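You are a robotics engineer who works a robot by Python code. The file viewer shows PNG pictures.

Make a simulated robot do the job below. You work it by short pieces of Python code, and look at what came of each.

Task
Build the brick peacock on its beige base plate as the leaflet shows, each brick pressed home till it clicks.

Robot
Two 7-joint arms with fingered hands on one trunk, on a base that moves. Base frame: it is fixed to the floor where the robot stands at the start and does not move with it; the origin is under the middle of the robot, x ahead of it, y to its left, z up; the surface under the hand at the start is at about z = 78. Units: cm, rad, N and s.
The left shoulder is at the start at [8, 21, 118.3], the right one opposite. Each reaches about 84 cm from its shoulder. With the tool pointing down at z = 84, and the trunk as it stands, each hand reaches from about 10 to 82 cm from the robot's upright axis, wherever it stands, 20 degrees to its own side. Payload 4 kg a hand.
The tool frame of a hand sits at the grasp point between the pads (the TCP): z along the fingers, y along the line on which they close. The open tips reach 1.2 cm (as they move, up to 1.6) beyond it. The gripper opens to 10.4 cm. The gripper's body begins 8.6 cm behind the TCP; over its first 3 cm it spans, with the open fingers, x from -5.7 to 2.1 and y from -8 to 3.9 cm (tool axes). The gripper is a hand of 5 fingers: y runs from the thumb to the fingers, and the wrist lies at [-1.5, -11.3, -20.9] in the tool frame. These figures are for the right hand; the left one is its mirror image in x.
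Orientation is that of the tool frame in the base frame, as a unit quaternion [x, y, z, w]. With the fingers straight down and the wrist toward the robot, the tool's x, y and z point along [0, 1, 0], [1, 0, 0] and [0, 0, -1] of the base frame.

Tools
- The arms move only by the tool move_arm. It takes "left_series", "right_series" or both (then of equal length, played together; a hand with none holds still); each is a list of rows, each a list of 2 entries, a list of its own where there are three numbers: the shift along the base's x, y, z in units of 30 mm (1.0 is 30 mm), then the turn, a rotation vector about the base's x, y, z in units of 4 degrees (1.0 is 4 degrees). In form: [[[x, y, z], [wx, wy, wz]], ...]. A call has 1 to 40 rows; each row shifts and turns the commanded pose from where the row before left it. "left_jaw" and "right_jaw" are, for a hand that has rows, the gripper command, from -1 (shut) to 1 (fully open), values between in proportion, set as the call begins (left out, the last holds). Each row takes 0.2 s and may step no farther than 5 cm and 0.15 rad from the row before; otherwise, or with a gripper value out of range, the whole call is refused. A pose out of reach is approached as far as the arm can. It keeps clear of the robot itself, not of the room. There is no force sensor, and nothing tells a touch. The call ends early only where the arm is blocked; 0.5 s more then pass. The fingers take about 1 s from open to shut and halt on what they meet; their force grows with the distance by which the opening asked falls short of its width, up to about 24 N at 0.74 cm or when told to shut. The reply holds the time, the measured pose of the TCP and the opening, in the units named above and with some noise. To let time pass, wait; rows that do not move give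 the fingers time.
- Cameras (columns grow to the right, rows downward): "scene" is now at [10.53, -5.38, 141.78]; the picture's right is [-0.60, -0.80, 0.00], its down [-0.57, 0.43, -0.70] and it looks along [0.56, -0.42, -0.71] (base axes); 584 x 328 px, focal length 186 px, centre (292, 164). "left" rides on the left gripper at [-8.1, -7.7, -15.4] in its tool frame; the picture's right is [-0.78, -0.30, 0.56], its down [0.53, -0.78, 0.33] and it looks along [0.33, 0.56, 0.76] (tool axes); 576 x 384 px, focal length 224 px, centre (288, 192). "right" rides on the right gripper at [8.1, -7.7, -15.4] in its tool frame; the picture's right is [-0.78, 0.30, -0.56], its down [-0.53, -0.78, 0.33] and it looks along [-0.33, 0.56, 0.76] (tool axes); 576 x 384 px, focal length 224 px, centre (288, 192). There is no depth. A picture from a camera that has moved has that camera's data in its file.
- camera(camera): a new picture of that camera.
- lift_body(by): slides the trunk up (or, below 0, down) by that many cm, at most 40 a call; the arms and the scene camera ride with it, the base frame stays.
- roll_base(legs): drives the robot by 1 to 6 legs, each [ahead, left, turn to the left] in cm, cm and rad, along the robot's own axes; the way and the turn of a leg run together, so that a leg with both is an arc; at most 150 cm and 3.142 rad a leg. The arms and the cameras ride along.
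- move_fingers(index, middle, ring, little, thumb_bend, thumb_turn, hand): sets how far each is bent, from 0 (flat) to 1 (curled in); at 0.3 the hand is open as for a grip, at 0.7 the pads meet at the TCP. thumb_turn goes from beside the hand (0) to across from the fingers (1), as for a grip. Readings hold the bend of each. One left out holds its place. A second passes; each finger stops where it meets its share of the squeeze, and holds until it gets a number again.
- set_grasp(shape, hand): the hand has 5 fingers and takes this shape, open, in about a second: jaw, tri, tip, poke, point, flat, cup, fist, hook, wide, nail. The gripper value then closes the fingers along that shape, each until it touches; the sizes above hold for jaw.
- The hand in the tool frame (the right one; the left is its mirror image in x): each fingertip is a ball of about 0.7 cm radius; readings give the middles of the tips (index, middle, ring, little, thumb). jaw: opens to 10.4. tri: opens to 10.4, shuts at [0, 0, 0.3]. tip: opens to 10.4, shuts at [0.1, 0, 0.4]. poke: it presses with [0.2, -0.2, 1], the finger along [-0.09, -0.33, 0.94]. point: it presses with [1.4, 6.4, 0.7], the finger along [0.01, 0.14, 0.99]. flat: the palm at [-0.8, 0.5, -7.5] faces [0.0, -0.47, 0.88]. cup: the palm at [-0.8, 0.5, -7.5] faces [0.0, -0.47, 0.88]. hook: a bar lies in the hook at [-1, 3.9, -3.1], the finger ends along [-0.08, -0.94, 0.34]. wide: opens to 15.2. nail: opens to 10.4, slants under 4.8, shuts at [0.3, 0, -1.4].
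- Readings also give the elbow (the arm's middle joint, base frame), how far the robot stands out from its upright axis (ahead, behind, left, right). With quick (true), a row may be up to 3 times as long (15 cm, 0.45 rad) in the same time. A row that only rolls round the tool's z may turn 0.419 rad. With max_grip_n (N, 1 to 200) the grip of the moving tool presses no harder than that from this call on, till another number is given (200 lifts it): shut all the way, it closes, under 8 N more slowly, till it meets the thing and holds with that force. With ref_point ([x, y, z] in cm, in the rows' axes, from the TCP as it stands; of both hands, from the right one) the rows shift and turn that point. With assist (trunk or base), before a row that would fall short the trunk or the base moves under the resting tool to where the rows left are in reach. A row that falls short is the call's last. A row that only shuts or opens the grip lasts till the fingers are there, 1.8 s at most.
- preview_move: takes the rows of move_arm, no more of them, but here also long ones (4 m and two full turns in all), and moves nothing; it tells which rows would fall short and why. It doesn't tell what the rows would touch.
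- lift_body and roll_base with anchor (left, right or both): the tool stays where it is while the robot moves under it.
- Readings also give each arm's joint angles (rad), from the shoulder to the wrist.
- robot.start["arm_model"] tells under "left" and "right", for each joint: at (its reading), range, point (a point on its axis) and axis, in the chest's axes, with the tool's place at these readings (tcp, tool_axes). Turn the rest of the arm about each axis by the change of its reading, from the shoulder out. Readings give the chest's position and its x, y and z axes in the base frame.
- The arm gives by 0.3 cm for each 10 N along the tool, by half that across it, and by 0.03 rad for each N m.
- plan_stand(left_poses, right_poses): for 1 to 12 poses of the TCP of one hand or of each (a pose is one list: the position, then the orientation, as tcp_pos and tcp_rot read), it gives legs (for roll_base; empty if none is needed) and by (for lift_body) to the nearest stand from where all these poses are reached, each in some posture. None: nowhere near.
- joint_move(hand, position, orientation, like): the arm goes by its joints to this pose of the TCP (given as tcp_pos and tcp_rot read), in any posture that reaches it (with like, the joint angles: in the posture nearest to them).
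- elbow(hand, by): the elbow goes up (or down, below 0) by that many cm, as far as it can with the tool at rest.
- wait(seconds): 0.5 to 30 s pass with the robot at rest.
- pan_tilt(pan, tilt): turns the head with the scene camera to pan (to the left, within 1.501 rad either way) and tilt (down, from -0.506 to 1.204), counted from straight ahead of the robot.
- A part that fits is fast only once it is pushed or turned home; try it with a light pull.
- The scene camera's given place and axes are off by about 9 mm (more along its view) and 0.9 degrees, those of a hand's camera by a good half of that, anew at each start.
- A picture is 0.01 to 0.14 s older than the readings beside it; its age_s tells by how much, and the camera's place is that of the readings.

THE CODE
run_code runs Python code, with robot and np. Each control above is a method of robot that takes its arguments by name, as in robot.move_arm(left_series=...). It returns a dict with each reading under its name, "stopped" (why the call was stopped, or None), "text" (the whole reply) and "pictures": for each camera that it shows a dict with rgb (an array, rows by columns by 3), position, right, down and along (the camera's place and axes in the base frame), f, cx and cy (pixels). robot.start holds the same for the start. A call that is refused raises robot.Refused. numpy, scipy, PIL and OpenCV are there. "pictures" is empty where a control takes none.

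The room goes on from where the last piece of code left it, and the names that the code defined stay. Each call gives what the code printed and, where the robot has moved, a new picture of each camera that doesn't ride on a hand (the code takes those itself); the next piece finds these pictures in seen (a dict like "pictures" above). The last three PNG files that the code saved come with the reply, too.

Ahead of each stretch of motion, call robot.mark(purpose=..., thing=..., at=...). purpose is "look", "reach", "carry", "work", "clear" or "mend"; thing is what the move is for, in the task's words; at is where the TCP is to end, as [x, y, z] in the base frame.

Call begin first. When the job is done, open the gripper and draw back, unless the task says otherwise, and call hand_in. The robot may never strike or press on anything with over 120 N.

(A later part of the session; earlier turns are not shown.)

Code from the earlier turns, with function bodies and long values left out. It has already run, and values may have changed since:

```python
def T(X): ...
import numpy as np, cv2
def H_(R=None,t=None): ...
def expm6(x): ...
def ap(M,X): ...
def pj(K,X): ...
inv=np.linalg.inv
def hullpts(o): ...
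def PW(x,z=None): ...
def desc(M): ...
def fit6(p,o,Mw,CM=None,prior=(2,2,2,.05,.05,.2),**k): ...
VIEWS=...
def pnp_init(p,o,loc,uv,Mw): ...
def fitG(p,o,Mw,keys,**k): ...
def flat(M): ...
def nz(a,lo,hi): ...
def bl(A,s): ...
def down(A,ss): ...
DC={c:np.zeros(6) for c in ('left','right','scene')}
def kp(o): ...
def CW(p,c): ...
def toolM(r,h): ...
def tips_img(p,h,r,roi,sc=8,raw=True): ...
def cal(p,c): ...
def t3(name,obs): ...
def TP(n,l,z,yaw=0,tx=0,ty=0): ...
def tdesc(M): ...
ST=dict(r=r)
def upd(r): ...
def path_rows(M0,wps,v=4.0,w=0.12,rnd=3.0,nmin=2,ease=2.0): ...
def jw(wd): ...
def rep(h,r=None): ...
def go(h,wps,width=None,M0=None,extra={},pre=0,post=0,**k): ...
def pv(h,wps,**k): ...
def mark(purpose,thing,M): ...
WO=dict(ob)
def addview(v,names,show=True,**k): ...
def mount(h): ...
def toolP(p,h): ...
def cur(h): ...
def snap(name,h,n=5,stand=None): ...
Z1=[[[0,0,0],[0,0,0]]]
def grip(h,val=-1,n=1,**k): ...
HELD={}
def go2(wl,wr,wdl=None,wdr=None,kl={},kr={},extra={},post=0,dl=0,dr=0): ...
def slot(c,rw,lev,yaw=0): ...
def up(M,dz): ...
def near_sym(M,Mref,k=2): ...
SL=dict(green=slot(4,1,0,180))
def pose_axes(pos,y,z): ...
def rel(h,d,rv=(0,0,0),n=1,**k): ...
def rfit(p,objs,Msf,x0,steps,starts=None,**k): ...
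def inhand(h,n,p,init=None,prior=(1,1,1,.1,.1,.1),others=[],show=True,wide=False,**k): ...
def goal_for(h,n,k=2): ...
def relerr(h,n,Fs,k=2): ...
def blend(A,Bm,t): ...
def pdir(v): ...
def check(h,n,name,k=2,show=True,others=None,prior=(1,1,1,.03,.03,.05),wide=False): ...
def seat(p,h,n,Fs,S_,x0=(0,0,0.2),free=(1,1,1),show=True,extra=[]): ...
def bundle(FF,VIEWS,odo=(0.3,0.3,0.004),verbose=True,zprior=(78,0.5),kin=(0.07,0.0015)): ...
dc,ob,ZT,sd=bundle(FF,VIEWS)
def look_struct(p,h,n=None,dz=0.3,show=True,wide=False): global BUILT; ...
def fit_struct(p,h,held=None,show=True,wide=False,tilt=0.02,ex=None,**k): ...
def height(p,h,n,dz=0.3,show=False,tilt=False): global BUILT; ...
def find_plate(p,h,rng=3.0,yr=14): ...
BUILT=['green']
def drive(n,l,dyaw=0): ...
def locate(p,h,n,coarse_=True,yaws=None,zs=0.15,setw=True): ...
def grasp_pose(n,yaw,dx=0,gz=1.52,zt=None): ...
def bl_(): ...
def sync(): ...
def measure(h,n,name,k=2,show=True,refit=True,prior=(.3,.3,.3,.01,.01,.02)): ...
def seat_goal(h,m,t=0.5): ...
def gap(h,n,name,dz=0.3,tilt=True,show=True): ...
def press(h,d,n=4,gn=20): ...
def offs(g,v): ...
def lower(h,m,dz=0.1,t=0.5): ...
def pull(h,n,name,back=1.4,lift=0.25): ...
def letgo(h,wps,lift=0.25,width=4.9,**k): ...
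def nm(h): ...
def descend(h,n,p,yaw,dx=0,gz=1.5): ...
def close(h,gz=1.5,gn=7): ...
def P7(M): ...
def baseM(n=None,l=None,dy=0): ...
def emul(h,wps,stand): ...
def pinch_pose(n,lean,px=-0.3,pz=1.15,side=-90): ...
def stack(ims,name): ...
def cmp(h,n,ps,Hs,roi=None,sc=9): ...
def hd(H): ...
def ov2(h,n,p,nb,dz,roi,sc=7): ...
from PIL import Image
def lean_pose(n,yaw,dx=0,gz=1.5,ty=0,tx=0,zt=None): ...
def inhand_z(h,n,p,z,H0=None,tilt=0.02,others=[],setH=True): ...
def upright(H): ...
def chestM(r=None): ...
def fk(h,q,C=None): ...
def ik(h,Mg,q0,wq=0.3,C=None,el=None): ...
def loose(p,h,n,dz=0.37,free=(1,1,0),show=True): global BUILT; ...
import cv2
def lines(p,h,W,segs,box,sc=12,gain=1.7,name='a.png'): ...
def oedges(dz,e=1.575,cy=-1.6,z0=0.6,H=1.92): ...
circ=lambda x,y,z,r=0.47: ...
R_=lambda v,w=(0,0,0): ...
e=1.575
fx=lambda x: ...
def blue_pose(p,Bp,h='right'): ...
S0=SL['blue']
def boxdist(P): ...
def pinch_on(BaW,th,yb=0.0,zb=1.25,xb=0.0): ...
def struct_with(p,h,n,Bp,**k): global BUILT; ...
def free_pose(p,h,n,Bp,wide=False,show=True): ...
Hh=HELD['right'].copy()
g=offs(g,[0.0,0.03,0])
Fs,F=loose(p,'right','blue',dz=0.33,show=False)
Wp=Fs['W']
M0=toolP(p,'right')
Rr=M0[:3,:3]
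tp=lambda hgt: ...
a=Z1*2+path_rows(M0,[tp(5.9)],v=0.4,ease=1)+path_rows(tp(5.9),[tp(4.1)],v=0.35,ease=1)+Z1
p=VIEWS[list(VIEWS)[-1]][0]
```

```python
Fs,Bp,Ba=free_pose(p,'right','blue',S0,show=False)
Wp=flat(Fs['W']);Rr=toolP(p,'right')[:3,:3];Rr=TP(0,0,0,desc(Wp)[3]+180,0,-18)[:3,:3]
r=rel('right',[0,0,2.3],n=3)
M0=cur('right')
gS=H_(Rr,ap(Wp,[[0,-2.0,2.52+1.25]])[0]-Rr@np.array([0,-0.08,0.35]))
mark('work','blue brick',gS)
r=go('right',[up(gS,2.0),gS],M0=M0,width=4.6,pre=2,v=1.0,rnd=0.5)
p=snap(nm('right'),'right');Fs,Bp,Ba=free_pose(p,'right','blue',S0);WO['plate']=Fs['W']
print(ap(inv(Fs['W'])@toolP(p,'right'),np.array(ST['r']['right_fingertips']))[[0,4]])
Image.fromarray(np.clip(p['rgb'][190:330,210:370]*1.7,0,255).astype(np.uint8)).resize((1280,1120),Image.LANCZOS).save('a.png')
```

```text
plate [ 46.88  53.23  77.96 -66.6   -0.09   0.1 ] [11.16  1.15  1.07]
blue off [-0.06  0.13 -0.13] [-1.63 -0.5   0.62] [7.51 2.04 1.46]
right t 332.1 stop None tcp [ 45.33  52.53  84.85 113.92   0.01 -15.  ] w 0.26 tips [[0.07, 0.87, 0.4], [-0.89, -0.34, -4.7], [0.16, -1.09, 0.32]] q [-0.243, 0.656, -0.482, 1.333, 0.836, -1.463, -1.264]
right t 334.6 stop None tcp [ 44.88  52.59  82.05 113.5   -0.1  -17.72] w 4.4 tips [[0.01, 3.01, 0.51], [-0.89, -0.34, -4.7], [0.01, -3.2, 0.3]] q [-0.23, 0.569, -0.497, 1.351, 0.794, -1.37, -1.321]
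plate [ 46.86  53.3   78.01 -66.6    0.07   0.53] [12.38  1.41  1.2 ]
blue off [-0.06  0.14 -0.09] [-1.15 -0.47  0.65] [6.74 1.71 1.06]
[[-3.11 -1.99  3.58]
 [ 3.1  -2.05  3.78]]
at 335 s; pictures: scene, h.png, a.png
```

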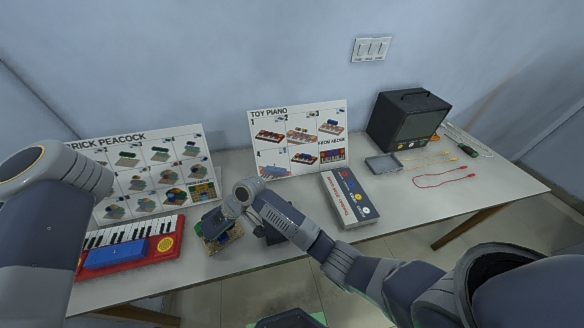

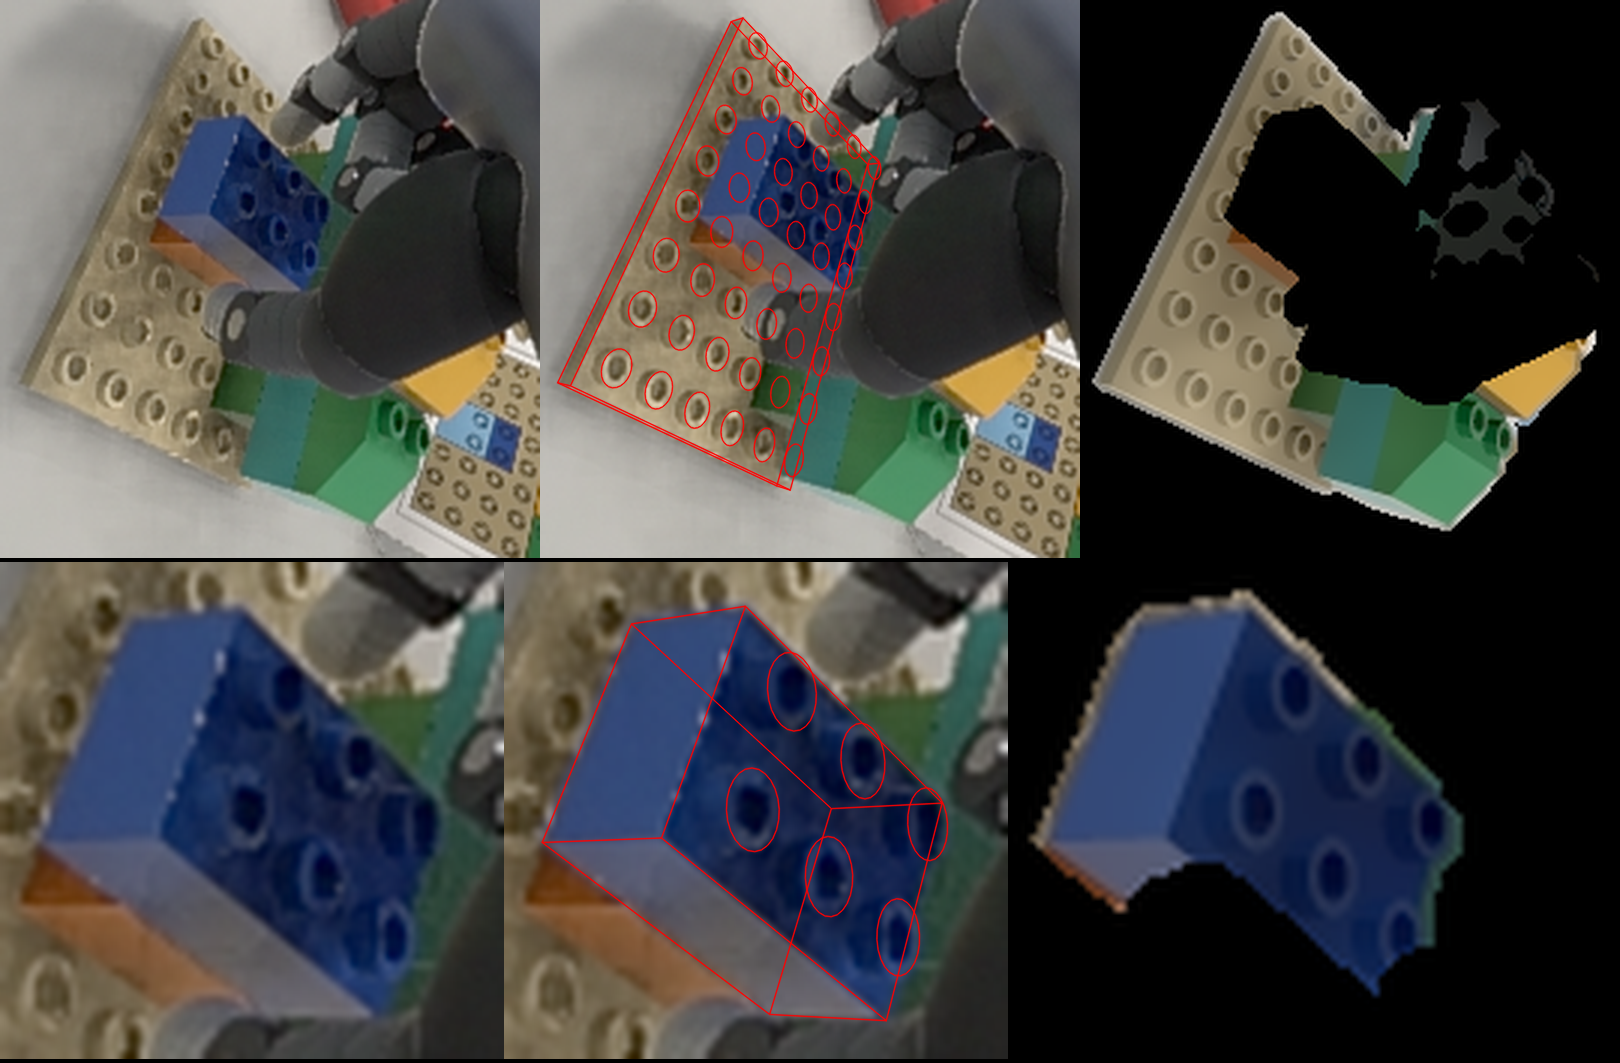

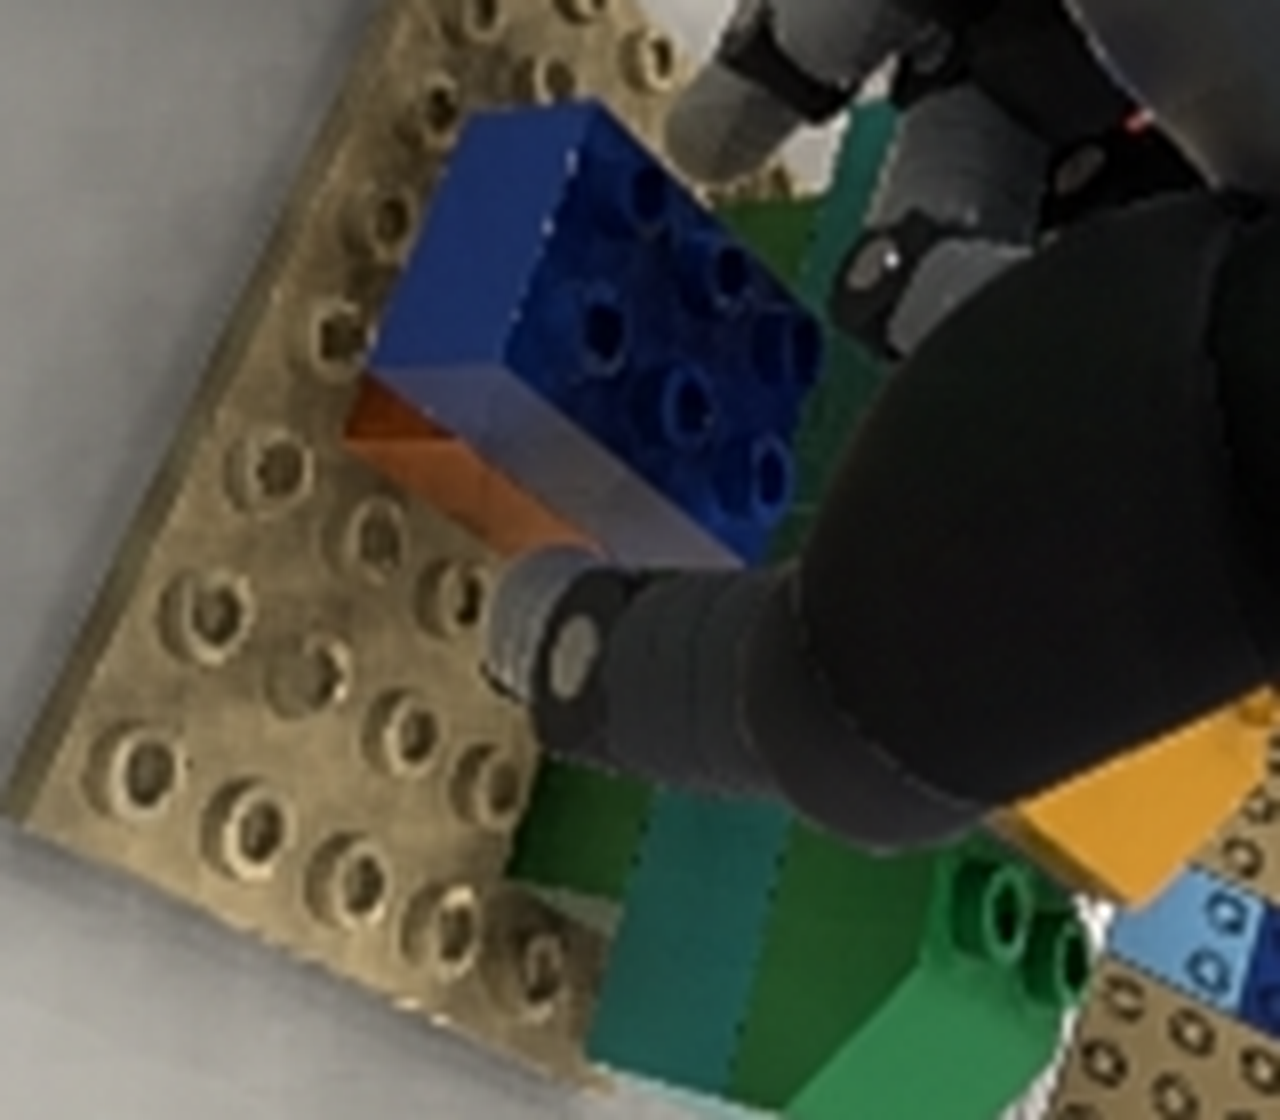

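```python
r=upd(robot.move_arm(right_series=Z1*4+[R_([0,0,0.18])]*2,right_jaw=-1,max_grip_n=8));rep('right')
p=snap(nm('right'),'right');Fs,Bp,Ba=free_pose(p,'right','blue',S0,wide=True,show=False)
print('tool',tdesc(toolP(p,'right')),ap(inv(Fs['W'])@toolP(p,'right'),np.array(ST['r']['right_fingertips']))[[0,4]])
print('plate corners z',ap(Fs['W'],[[-6.4,-4.8,0],[6.4,-4.8,0],[6.4,4.8,0],[-6.4,4.8,0]])[:,2])
Image.fromarray(np.clip(p['rgb'][190:330,210:370]*1.7,0,255).astype(np.uint8)).resize((1280,1120),Image.LANCZOS).save('a.png')
```

```text
right t 337.1 stop None tcp [ 44.89  52.52  82.36 113.5   -0.1  -17.72] w 2.61 tips [[-0.03, 1.83, 0.38], [-0.79, -0.33, -5.9], [-0.03, -2.36, 0.35]] q [-0.23, 0.576, -0.496, 1.356, 0.796, -1.377, -1.316]
plate [ 46.72  53.03  78.37 -66.45  -0.04  -2.7 ] [11.97  1.31  1.24]
blue off [-0.01  0.08 -0.03] [-0.89 -0.39  0.27] [6.35 2.   1.37]
tool [ 44.87  52.45  82.39 113.49  -0.08 -17.73] [[-2.03 -1.96  3.58]
 [ 2.16 -1.97  3.6 ]]
plate corners z [78.59 78.6  78.15 78.14]
at 337 s; pictures: scene, a.png
```

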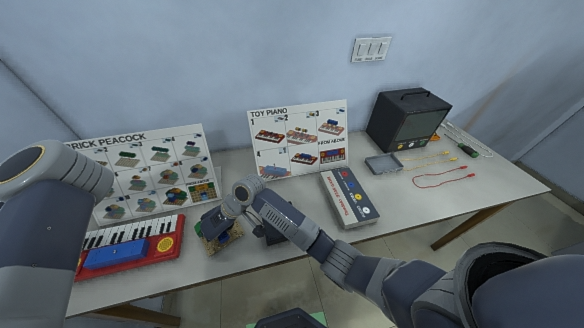

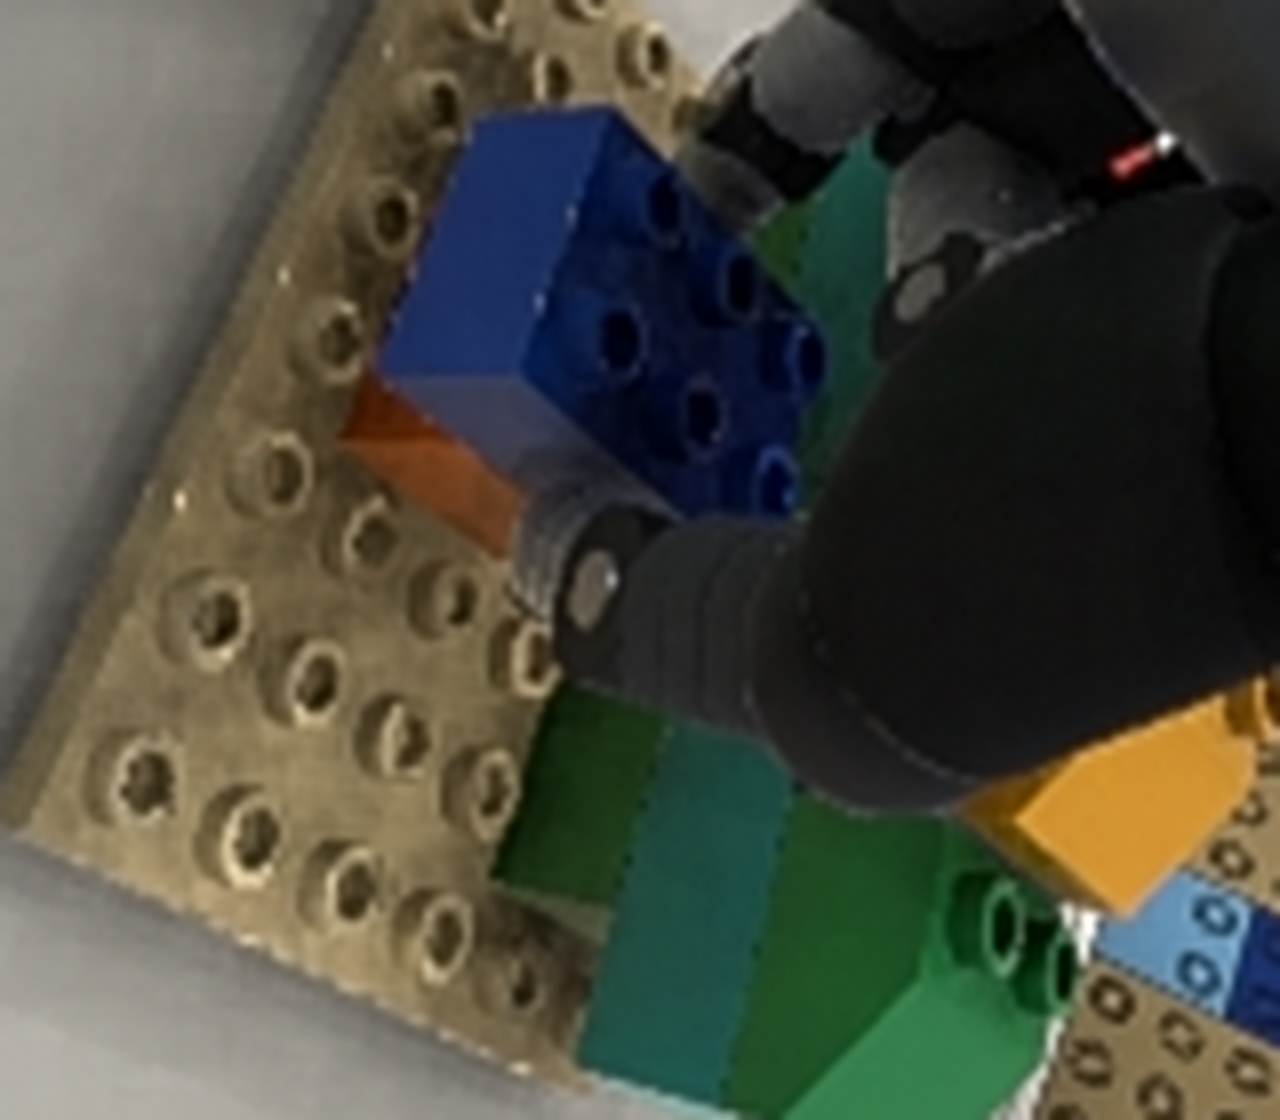

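```python
BUILT.append('blue');WO['plate']=flat(Fs['W']);WO['plate'][2,3]=ZT+0.05
d=desc(WO['plate']);WO['plate']=PW([46.82,53.15,d[3]],ZT+0.05);sync()
ST['yawpref']=-66;gO=goal_for('left','round',4);print(tdesc(gO))
gLb=grasp_pose('lblue',2,dx=-0.38,gz=1.45,zt=ZT);Hl=inv(gLb)@WO['lblue'];gLp=WO['plate']@SL['lblue']@inv(Hl);print(tdesc(gLb),tdesc(gLp))
w1=[TP(46,68,94,-50),up(offs(gO,[0,-1,0]),7),gO]
w2=[up(gO,9),TP(58,46,93,-20),up(gLb,10),gLb]
w3=[up(gLb,11),TP(55,47,94,55),up(gLp,7),gLp]
q=ST['r']['left_joint angles']
for M in w1+w2+w3:
    q,e_,el,wr_=ik('left',M,q);print(np.round(q,2),round(e_,2),el,wr_,T(ap(M,[[-8.1,-7.7,-15.4]])[0]))
pv('left',w1);r=robot.preview_move(left_series=path_rows(cur('left'),[up(gO,7),up(gLb,10),gLb],v=4.8,w=0.14,rnd=0));print(r['text'][:300])
r=robot.preview_move(left_series=path_rows(cur('left'),[up(gLb,11),up(gLp,7),gLp],v=4.8,w=0.14,rnd=0));print(r['text'][:500])
```

```text
[ 43.8   51.85  83.83 -64.49   0.18   0.61]
[68.67 40.92 79.33  1.67  0.    0.  ] [ 44.21  52.07  85.74 113.55   0.     0.  ]
[-0.33  1.7   1.81  1.75 -1.18 -1.74 -2.3 ] 0.0 [ 36.96  48.78 122.74] [ 39.86  77.67 114.91] [ 34.85  68.69 109.4 ]
[-0.84  1.72  1.94  1.94 -1.07 -1.58 -2.31] 0.0 [ 27.93  36.87 123.45] [ 39.18  62.2  111.79] [ 32.13  54.8  106.16]
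[-0.77  1.55  2.09  1.82 -0.91 -1.5  -2.38] 0.0 [ 29.95  38.05 118.9 ] [ 40.09  62.59 104.79] [33.04 55.2  99.16]
[-0.83  1.74  1.88  1.92 -1.12 -1.61 -2.27] 0.0 [ 28.    37.1  124.17] [ 40.09  62.59 113.79] [ 33.04  55.2  108.16]
[-0.96  1.74  1.9   1.57 -1.11 -0.91 -1.22] 0.01 [ 24.81  34.79 123.95] [ 47.84  51.31 113.91] [ 47.99  41.02 108.4 ]
[-0.83  1.46  1.69  0.94 -1.47 -0.76 -0.12] 0.02 [ 28.11  36.68 115.16] [ 57.27  42.1  110.25] [ 61.21  32.6  104.73]
[-0.76  1.27  1.73  0.76 -1.45 -0.6  -0.02] 0.0 [ 28.91  38.84 109.66] [ 57.28  42.09 100.25] [61.21 32.6  94.73]
[-0.84  1.47  1.68  0.94 -1.48 -0.78 -0.13] 0.0 [ 28.06  36.58 115.66] [ 57.29  42.09 111.25] [ 61.21  32.6  105.73]
[-1.21  1.37  1.45  1.38 -1.84 -1.2   0.87] 0.01 [ 18.08  31.87 112.26] [ 47.27  38.57 114.92] [ 57.22  36.05 109.4 ]
[-1.18  1.35  1.48  1.43 -1.98 -1.72  1.68] 0.0 [ 18.71  32.25 111.5 ] [ 47.38  41.07 113.66] [ 54.72  48.25 108.14]
[-1.18  1.23  1.58  1.37 -1.87 -1.63  1.78] 0.0 [ 18.43  33.12 108.38] [ 47.38  41.07 106.66] [ 54.72  48.25 101.14]
every row is in reach
left fingertips at the last pose, as now bent (base frame): [[66.1, -1.9, 83.4], [67.6, -2.7, 83.5], [70.1, -1.3, 90.4], [71.1, -1.8, 91.0], [68.6, 1.3, 83.5]]
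left hand would fall short: row 18, 20 (row 18: the arm would meet the other arm; short by 0.7 cm and 0.0 rad; the last pose is in reach with the trunk moved by -5.0 cm; with assist the robot looks for a place from which the rows are in reach)
left fingertips at the last pose, as now bent (base fram
left hand would fall short: row 20, 21, 22, 23, 24, 25, 26, 27, 28 (row 20: the arm would meet the other arm; short by 0.6 cm and 0.035 rad; the last pose is in reach with the trunk moved by -10.0 cm; with assist the robot looks for a place from which the rows are in reach)
left fingertips at the last pose, as now bent (base frame): [[69.6, 0.2, 85.4], [68.1, 1.0, 85.5], [65.6, -0.3, 92.3], [64.5, 0.3, 92.9], [67.0, -2.9, 85.5]]
at 337 s; pictures: scene
```

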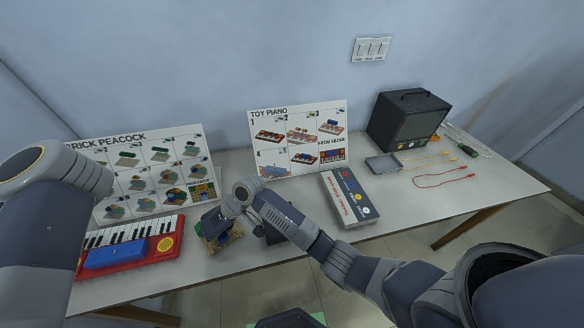

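```python
c0=up(cur('right'),-0.36);rest=TP(42,4,97,30)
mark('clear','blue brick',rest)
a=[R_([0,0,-0.36])]+Z1
r=upd(robot.move_arm(right_series=a,max_grip_n=4))
r=letgo('right',[up(offs(c0,[0,-0.8,0]),5),TP(43,44,94,100,0,-14),TP(43,25,96,65,0,-6),rest],lift=0.0,width=4.6,v=3.8,rnd=2.5)
print('R elbow',T(r['right_elbow']))
mark('carry','round blue brick',gO)
hov=up(offs(gO,[0,-0.6,0]),2.6)
r=go('left',[TP(46,68,94,-50),up(offs(gO,[0,-1.6,0]),8),hov],v=3.2,rnd=3,ease=3,extra=dict(max_grip_n=7));print('L elbow',T(r['left_elbow']))
p=snap(nm('left'),'left');find_plate(p,'left',rng=1.2,yr=4)
m=measure('left','round',nm('left'),k=4)
Image.fromarray(m['p']['rgb'].astype(np.uint8)).resize((1152,768),Image.LANCZOS).save('a.png')
```

```text
right t 344.2 stop None tcp [41.91  3.98 96.92 30.04  0.29 -0.22] w 4.58 tips [[0.05, 3.06, 0.4], [-0.91, -0.4, -4.61], [-0.08, -3.16, 0.34]] q [1.161, 0.663, -0.515, 1.922, 1.009, -1.95, -0.546]
R elbow [15.68  1.94 93.98]
left t 348.7 stop None tcp [ 43.18  51.56  86.5  -64.2    0.26   0.65] w 2.07 tips [[-0.94, 1.63, 0.53], [0.89, 1.77, 0.5], [0.07, -2.19, 0.32]] q [-0.82, 1.566, 2.016, 1.888, -0.915, -1.571, -2.339]
L elbow [ 28.66  37.07 119.7 ]
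coarse plate [ 26.73  46.67  53.3  -66.45]
plate [ 46.86  53.31  77.88 -66.42  -0.15  -0.32] [9.9  1.32 1.21]
brick off its slot (plate axes: right, back, up; deg): [-0.06 -0.76  2.59  0.32  0.23  0.37]
in hand [0.3  0.18 1.73] ypr [88.39 -0.43  0.99] world [43.51 51.79 84.66 24.29 -1.03  1.27] [8.   2.57 1.57]
brick off its slot (plate axes: right, back, up; deg): [ 0.08 -0.52  2.32  1.34  1.42  0.73]
at 349 s; pictures: scene, f.png, a.png
```

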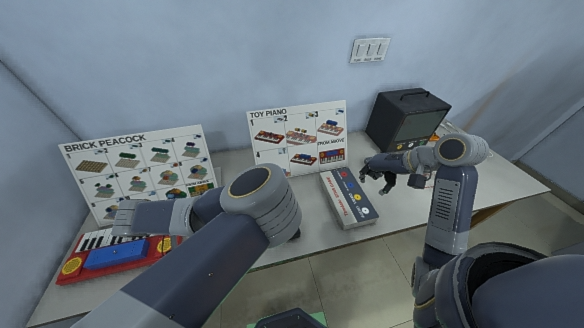

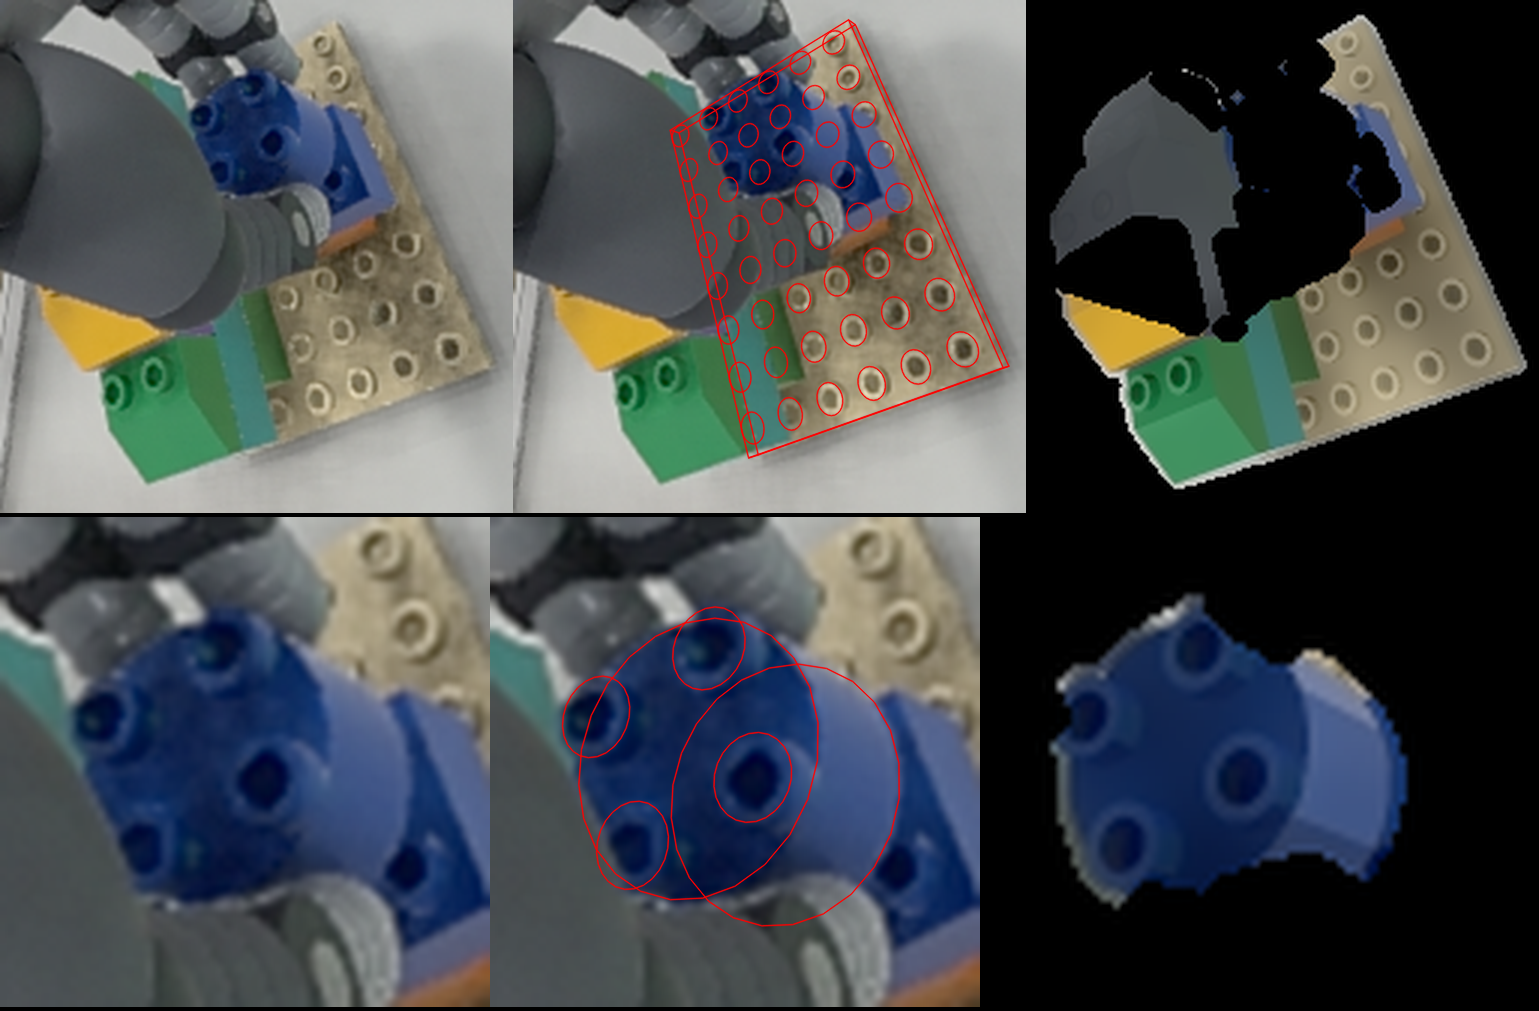

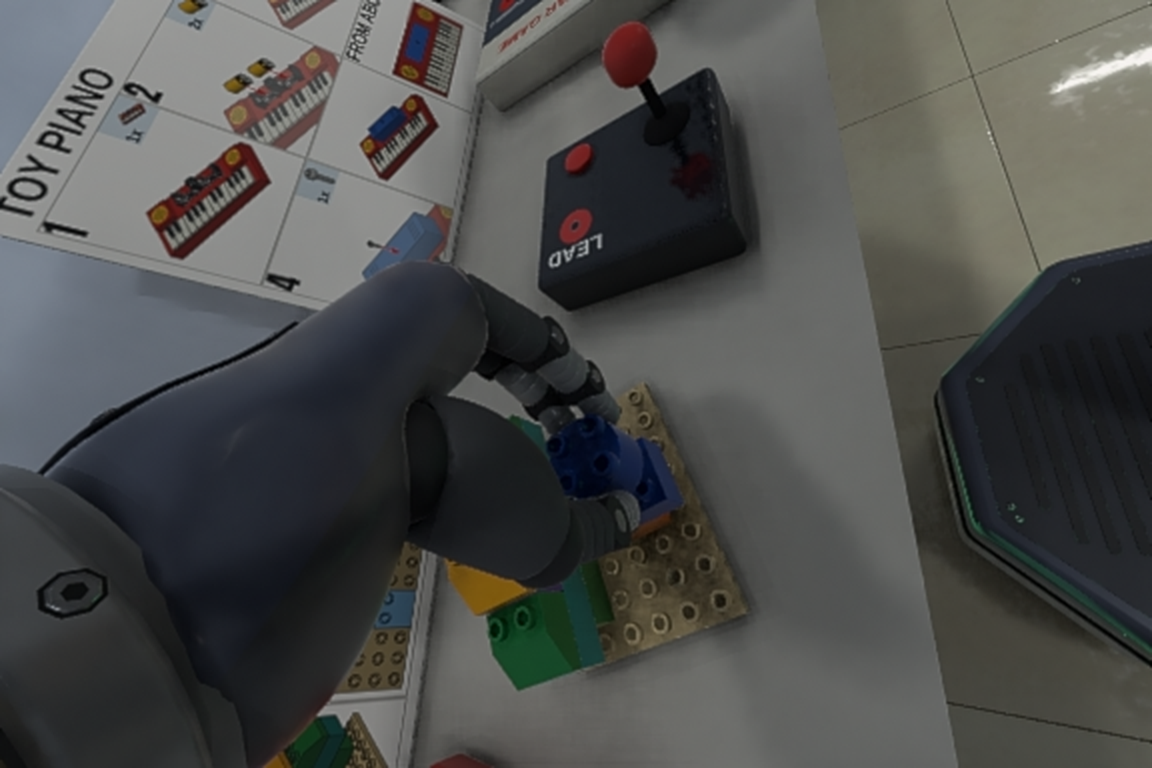

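```python
F=inhand_z('left','round',m['p'],1.46,H0=upright(m['H1']),tilt=0.005,others=['plate']+BUILT,setH=False);m['H1']=mount('left')@expm6(DC['left'])@F['Ms'][0]
SL['round']=m['S']
g=seat_goal('left',m,0.7);print(HELD['left'][:3,3]);g=offs(g,[0,0.02,0]);M0=toolP(m['p'],'left')
a=path_rows(M0,[up(g,0.9)],v=0.8,ease=1.5,w=0.05)+Z1+path_rows(up(g,0.9),[up(g,0.18)],v=0.4,ease=1.0)
r=upd(robot.move_arm(left_series=a));rep('left')
p=snap(nm('left'),'left');Fs,F=loose(p,'left','round',free=(1,1,1),show=False);Fs,F=loose(p,'left','round',dz=0.35)
print('chest',ST['r']['chest axes'][0][2],ap(inv(Fs['W'])@toolP(p,'left'),np.array(ST['r']['left_fingertips'])))
Image.fromarray(np.clip(p['rgb'][180:320,220:380]*1.7,0,255).astype(np.uint8)).resize((1280,1120),Image.LANCZOS).save('a.png')
```

```text
in hand [0.19 0.04 1.46] ypr [88.39 -0.49  0.58] [8.21 2.38 1.46]
[0.16 0.04 1.46]
left t 350.6 stop None tcp [ 43.91  51.93  84.2  -64.67  -0.39  -0.15] w 2.08 tips [[-0.94, 1.63, 0.53], [0.89, 1.77, 0.5], [0.07, -2.19, 0.32]] q [-0.773, 1.504, 2.053, 1.813, -0.874, -1.566, -2.351]
plate [ 46.88  53.2   77.87 -66.11  -0.04  -0.03] [9.45 1.15 1.15]
right,back [0.07 0.22] dz 0.13846597805365277 rot [ 0.1  -0.43 -0.41] [7.37 2.97 1.57]
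plate [ 46.88  53.2   77.87 -66.11  -0.04  -0.04] [9.45 1.14 1.15]
right,back [-0.07  0.14] dz 0.35 rot [ 0.41  0.24 -0.19] [7.34 2.57 1.43]
chest -0.0021 [[ 1.53 -4.14  5.72]
 [ 1.62 -2.31  5.75]
 [-0.75 -0.7  12.76]
 [-0.72  0.46 13.28]
 [-2.32 -3.24  5.91]]
at 351 s; pictures: scene, h.png, a.png
```

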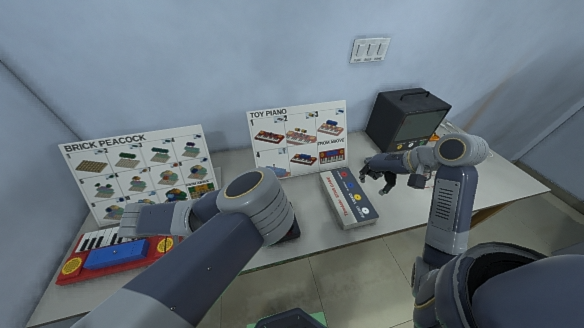

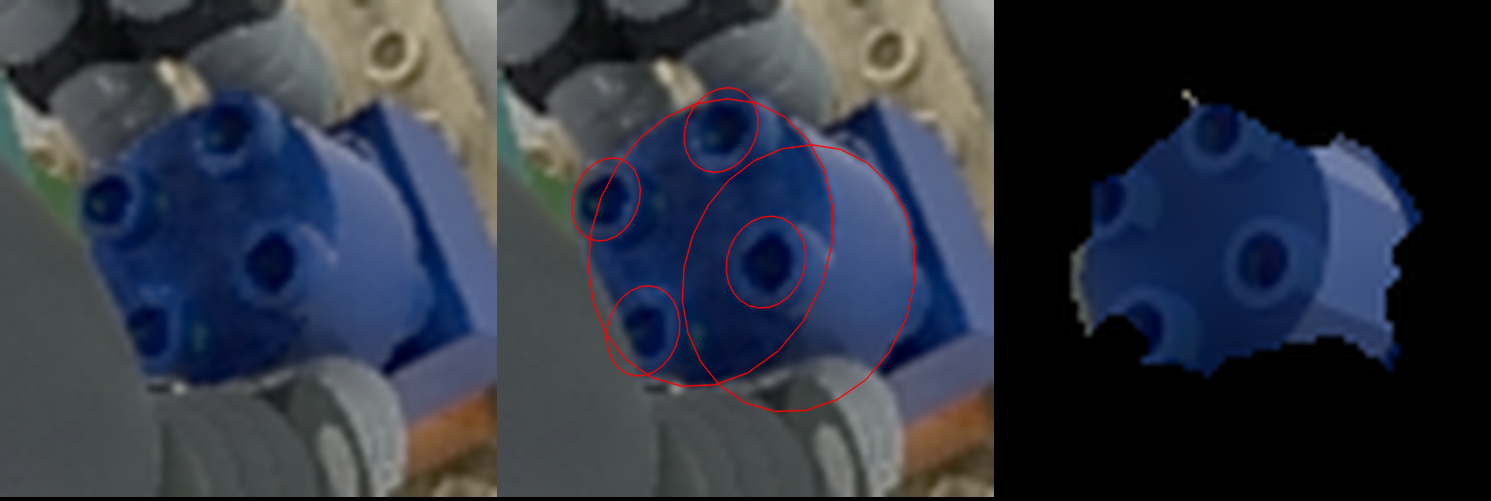

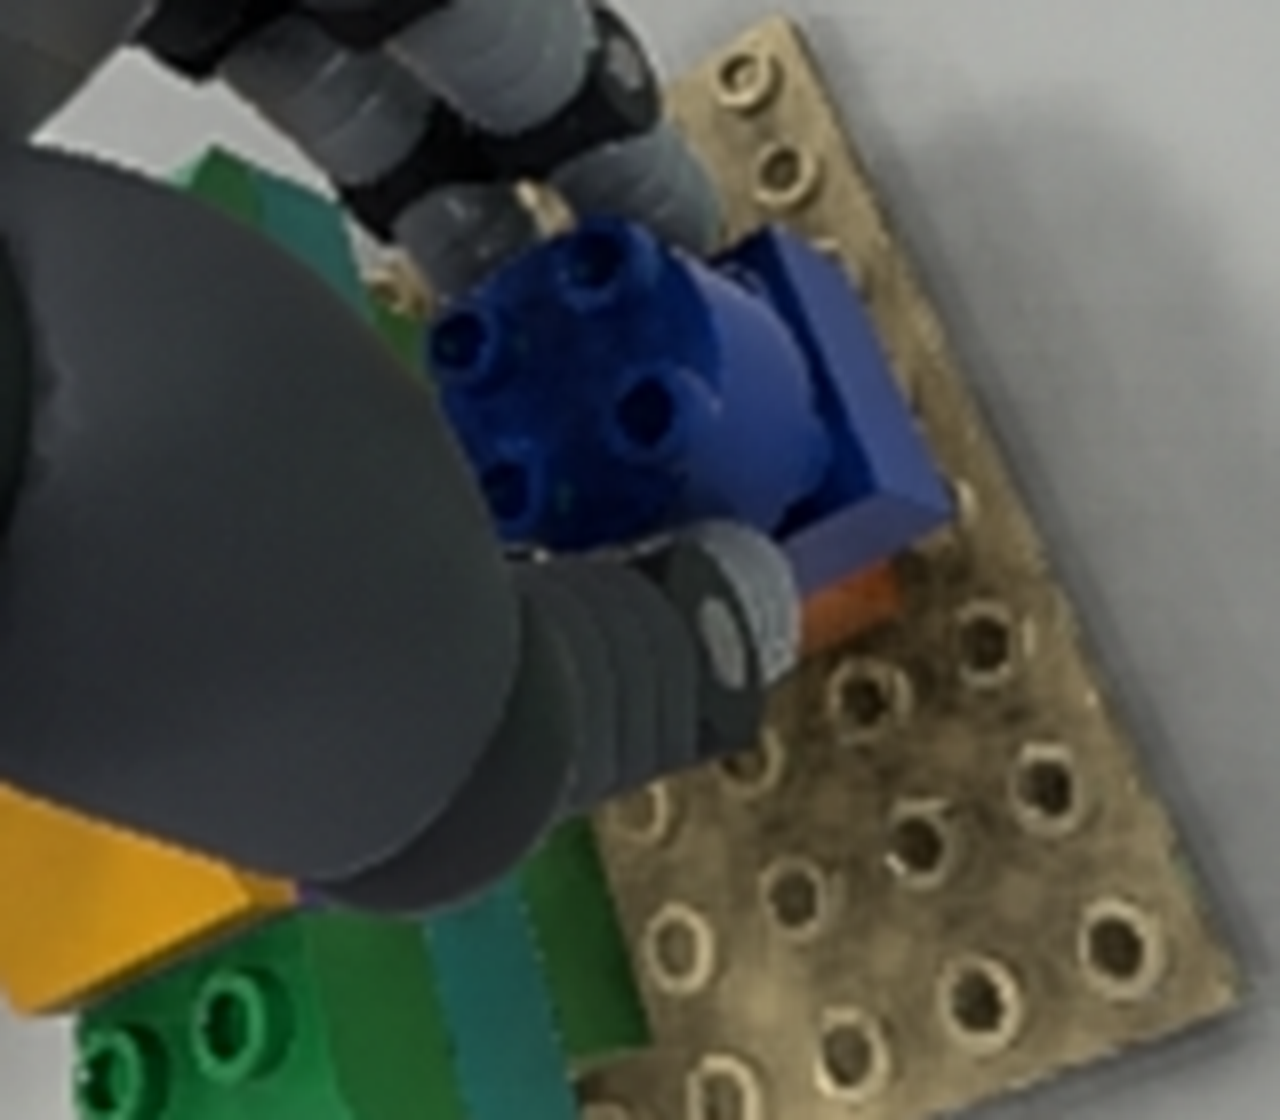

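```python
ring=lambda z,r=1.575,cy=-3.2,cx=0:[[cx+r*np.cos(t),cy+r*np.sin(t),z] for t in np.linspace(0,2*np.pi,13)]
def lines(p,h,W,segs,box,sc=12,gain=1.7,name='a.png',step=9):
    x0,y0,x1,y1=box;K=(p['f'],p['cx'],p['cy']);M=inv(CW(p,h))@W
    im=np.array(Image.fromarray(np.clip(p['rgb'][y0:y1,x0:x1]*gain,0,255).astype(np.uint8)).resize(((x1-x0)*sc,(y1-y0)*sc),Image.BICUBIC))
    for P,col in segs:
        q=(pj(K,ap(M,np.array(P,float)))-[x0,y0])*sc
        for a,b in zip(q[:-1],q[1:]):
            for t in np.linspace(0,1,max(2,int(np.linalg.norm(b-a)/step))): c=a+t*(b-a);cv2.circle(im,(int(c[0]),int(c[1])),1,col,-1)
    Image.fromarray(im).save(name)
cir=lambda x,y,z,r:[[x+r*np.cos(t),y+r*np.sin(t),z] for t in np.linspace(0,2*np.pi,41)]
z0=4.44+0.35
segs=[([[e,-4.775,4.44],[-e,-4.775,4.44],[-e,-2,4.44]],(255,0,0)),([[e,-4.775,2.52],[-e,-4.775,2.52],[-e,-2,2.52]],(255,0,0)),([[-e,-4.775,2.52],[-e,-4.775,4.44]],(255,0,0)),
 (cir(0,-3.2,z0,1.575),(0,255,0)),(cir(0,-3.2,z0+1.92,1.575),(0,255,0))]+[(cir(x,y,z0+2.37,0.3),(255,255,0)) for x in(-.8,.8) for y in (-4,-2.4)]+[(cir(x,-4,4.89,0.47),(255,0,255)) for x in (-.8,.8)]
lines(p,'left',Fs['W'],segs,(265,195,350,270),sc=16,gain=2.2)
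```

```text
at 351 s; pictures: a.png
```

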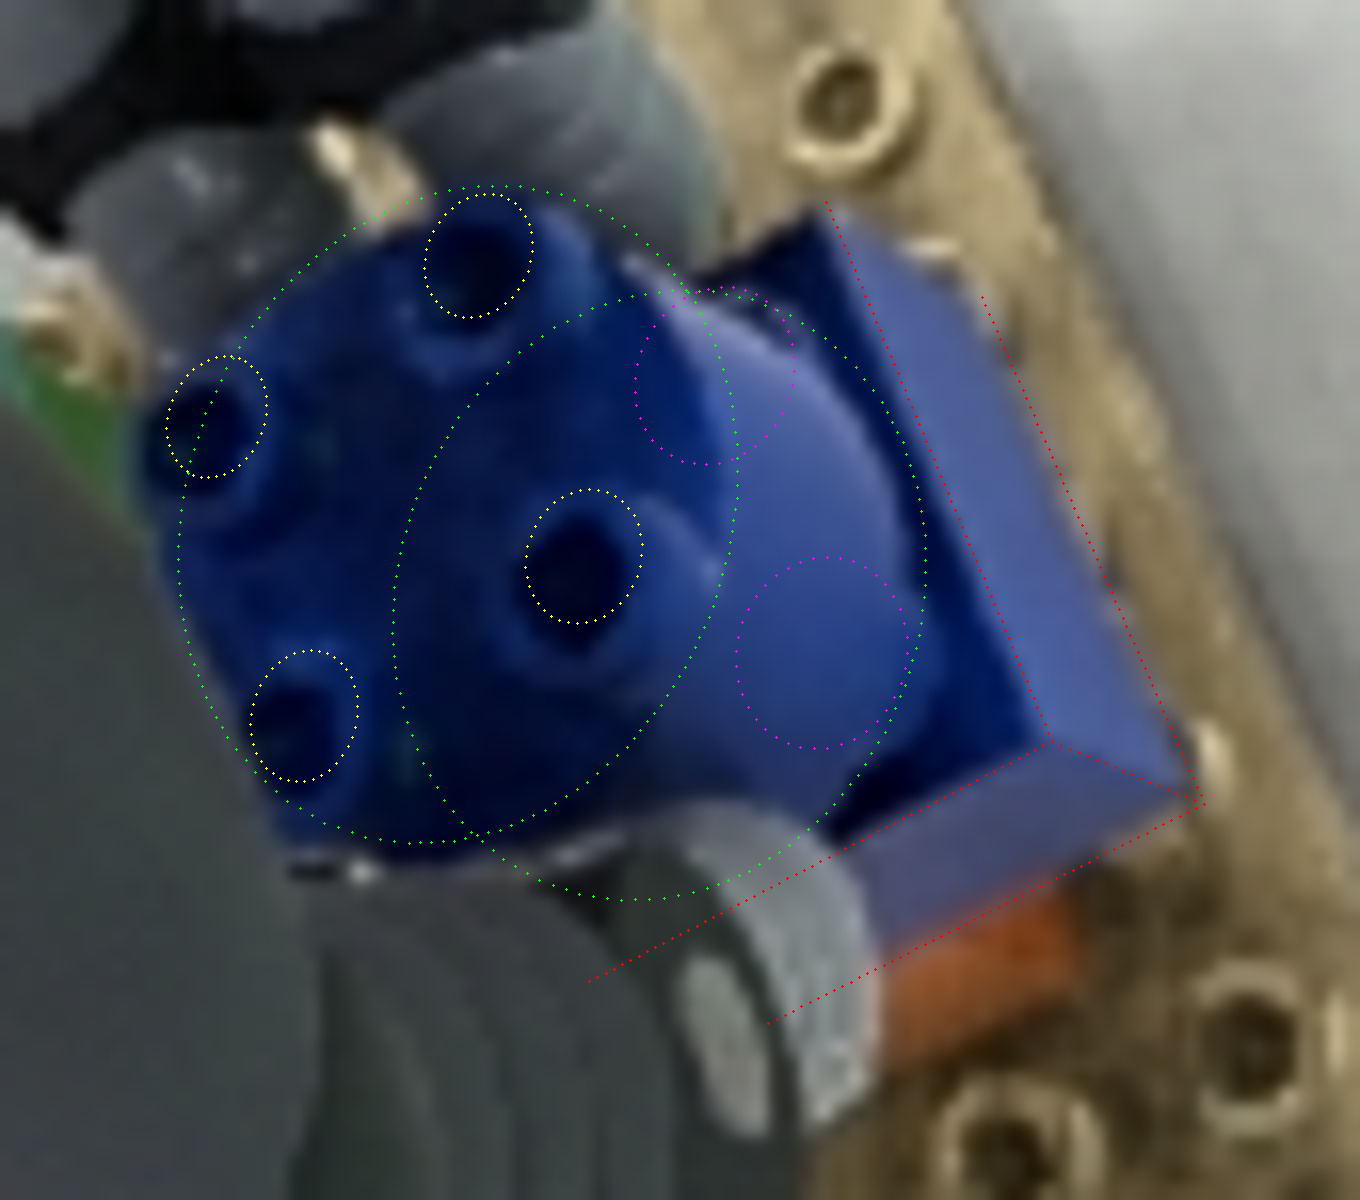

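```python
WO['plate']=Fs['W'];sync()
mark('work','round blue brick',up(cur('left'),-0.4))
a=[R_(pdir([0.03,-0.04,0]))]+[R_([0,0,-1.3/4])]*4+Z1
r=upd(robot.move_arm(left_series=a,left_jaw=-1,max_grip_n=15));rep('left')
d=gap('left','round',nm('left'),dz=0.1,show=False);p=VIEWS[list(VIEWS)[-1]][0]
print(ap(inv(WO['plate'])@toolP(p,'left'),np.array(ST['r']['left_fingertips']))[[0,1,4]])
z0=4.44
segs=segs[:3]+[(cir(0,-3.2,z0,1.575),(0,255,0)),(cir(0,-3.2,z0+1.92,1.575),(0,255,0))]+[(cir(x,y,z0+2.37,0.3),(255,255,0)) for x in(-.8,.8) for y in (-4,-2.4)]
lines(p,'left',WO['plate'],segs,(265,195,350,270),sc=16,gain=2.2)
```

```text
left t 351.8 stop None tcp [ 43.76  51.83  83.35 -64.67  -0.56   0.12] w 2.28 tips [[-0.9, 1.68, 0.37], [0.89, 1.77, 0.5], [0.13, -2.23, 0.26]] q [-0.764, 1.506, 2.073, 1.805, -0.873, -1.55, -2.365]
plate [ 46.88  53.27  77.9  -67.41  -0.26   0.01] [9.6  1.17 1.17]
seat round [ 0.   -0.    0.02] [0.   0.   0.01] [7.64 2.25 1.42]
  dz, tilt [-0.05  1.22  0.86]
chest tilt -0.0004 tool [ 43.86  51.92  83.38 -64.59  -0.61   0.08]
[[ 1.83 -4.12  5.12]
 [ 1.84 -2.33  5.  ]
 [-2.12 -3.28  5.21]]
at 352 s; pictures: scene, a.png
```

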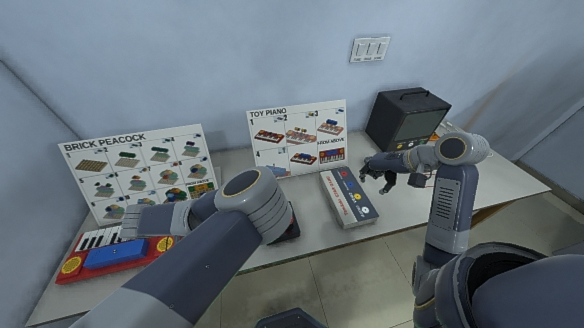

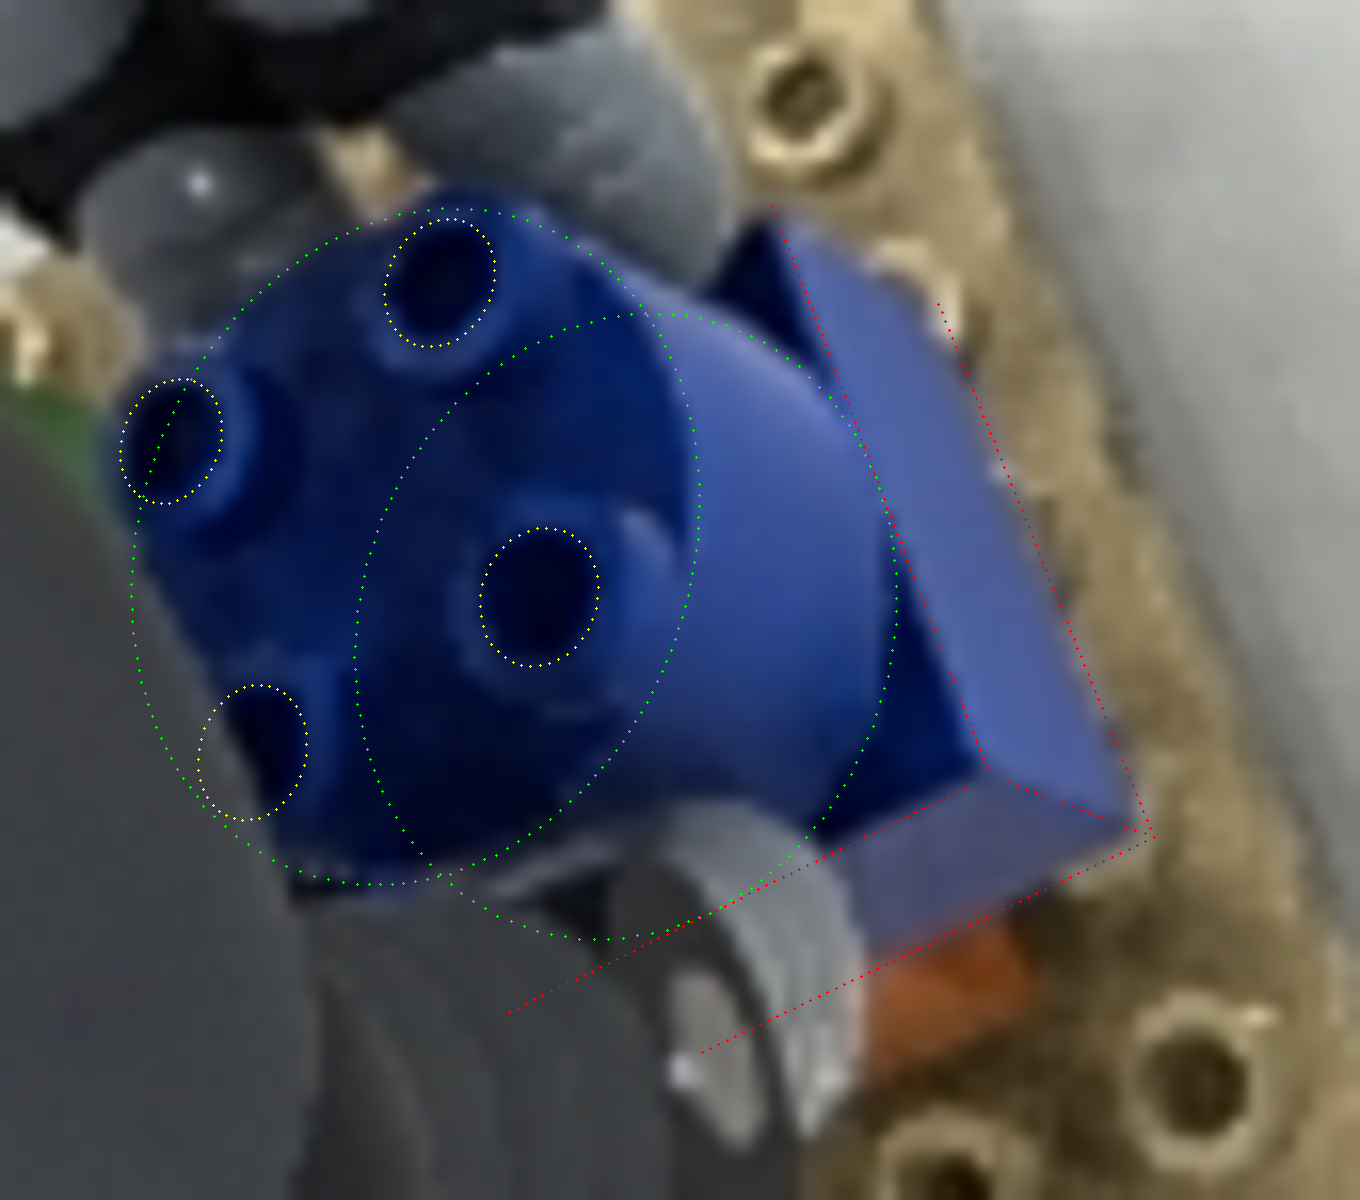

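```python
r=rel('left',[0,0,0.75+0.3],n=4,max_grip_n=8)
p=snap(nm('left'),'left');Fs,Bp,Ba=free_pose(p,'left','round',SL['round'],wide=True,show=False)
print('tool',tdesc(toolP(p,'left')),ap(inv(Fs['W'])@toolP(p,'left'),np.array(ST['r']['left_fingertips']))[[0,1,4]])
print('plate corners z',ap(Fs['W'],[[-6.4,-4.8,0],[6.4,-4.8,0],[6.4,4.8,0],[-6.4,4.8,0]])[:,2])
lines(p,'left',Fs['W'],segs,(240,170,400,320),sc=8,gain=2.0)
```

```text
left t 353.1 stop None tcp [ 43.8   51.91  83.76 -64.56  -0.39  -0.15] w 2.21 tips [[-0.92, 1.7, 0.41], [0.89, 1.77, 0.5], [0.13, -2.23, 0.26]] q [-0.77, 1.513, 2.063, 1.815, -0.881, -1.557, -2.36]
plate [ 46.87  53.33  77.93 -66.96  -0.    -0.81] [9.71 1.4  1.22]
round off [ 0.07  0.   -0.13] [-1.43  0.16 -0.31] [7.36 2.33 1.46]
tool [ 43.88  52.01  83.66 -64.62  -0.39  -0.21] [[ 1.78 -4.2   5.28]
 [ 1.78 -2.39  5.21]
 [-2.19 -3.31  5.41]]
plate corners z [77.99 77.99 77.86 77.86]
at 353 s; pictures: scene, a.png
```

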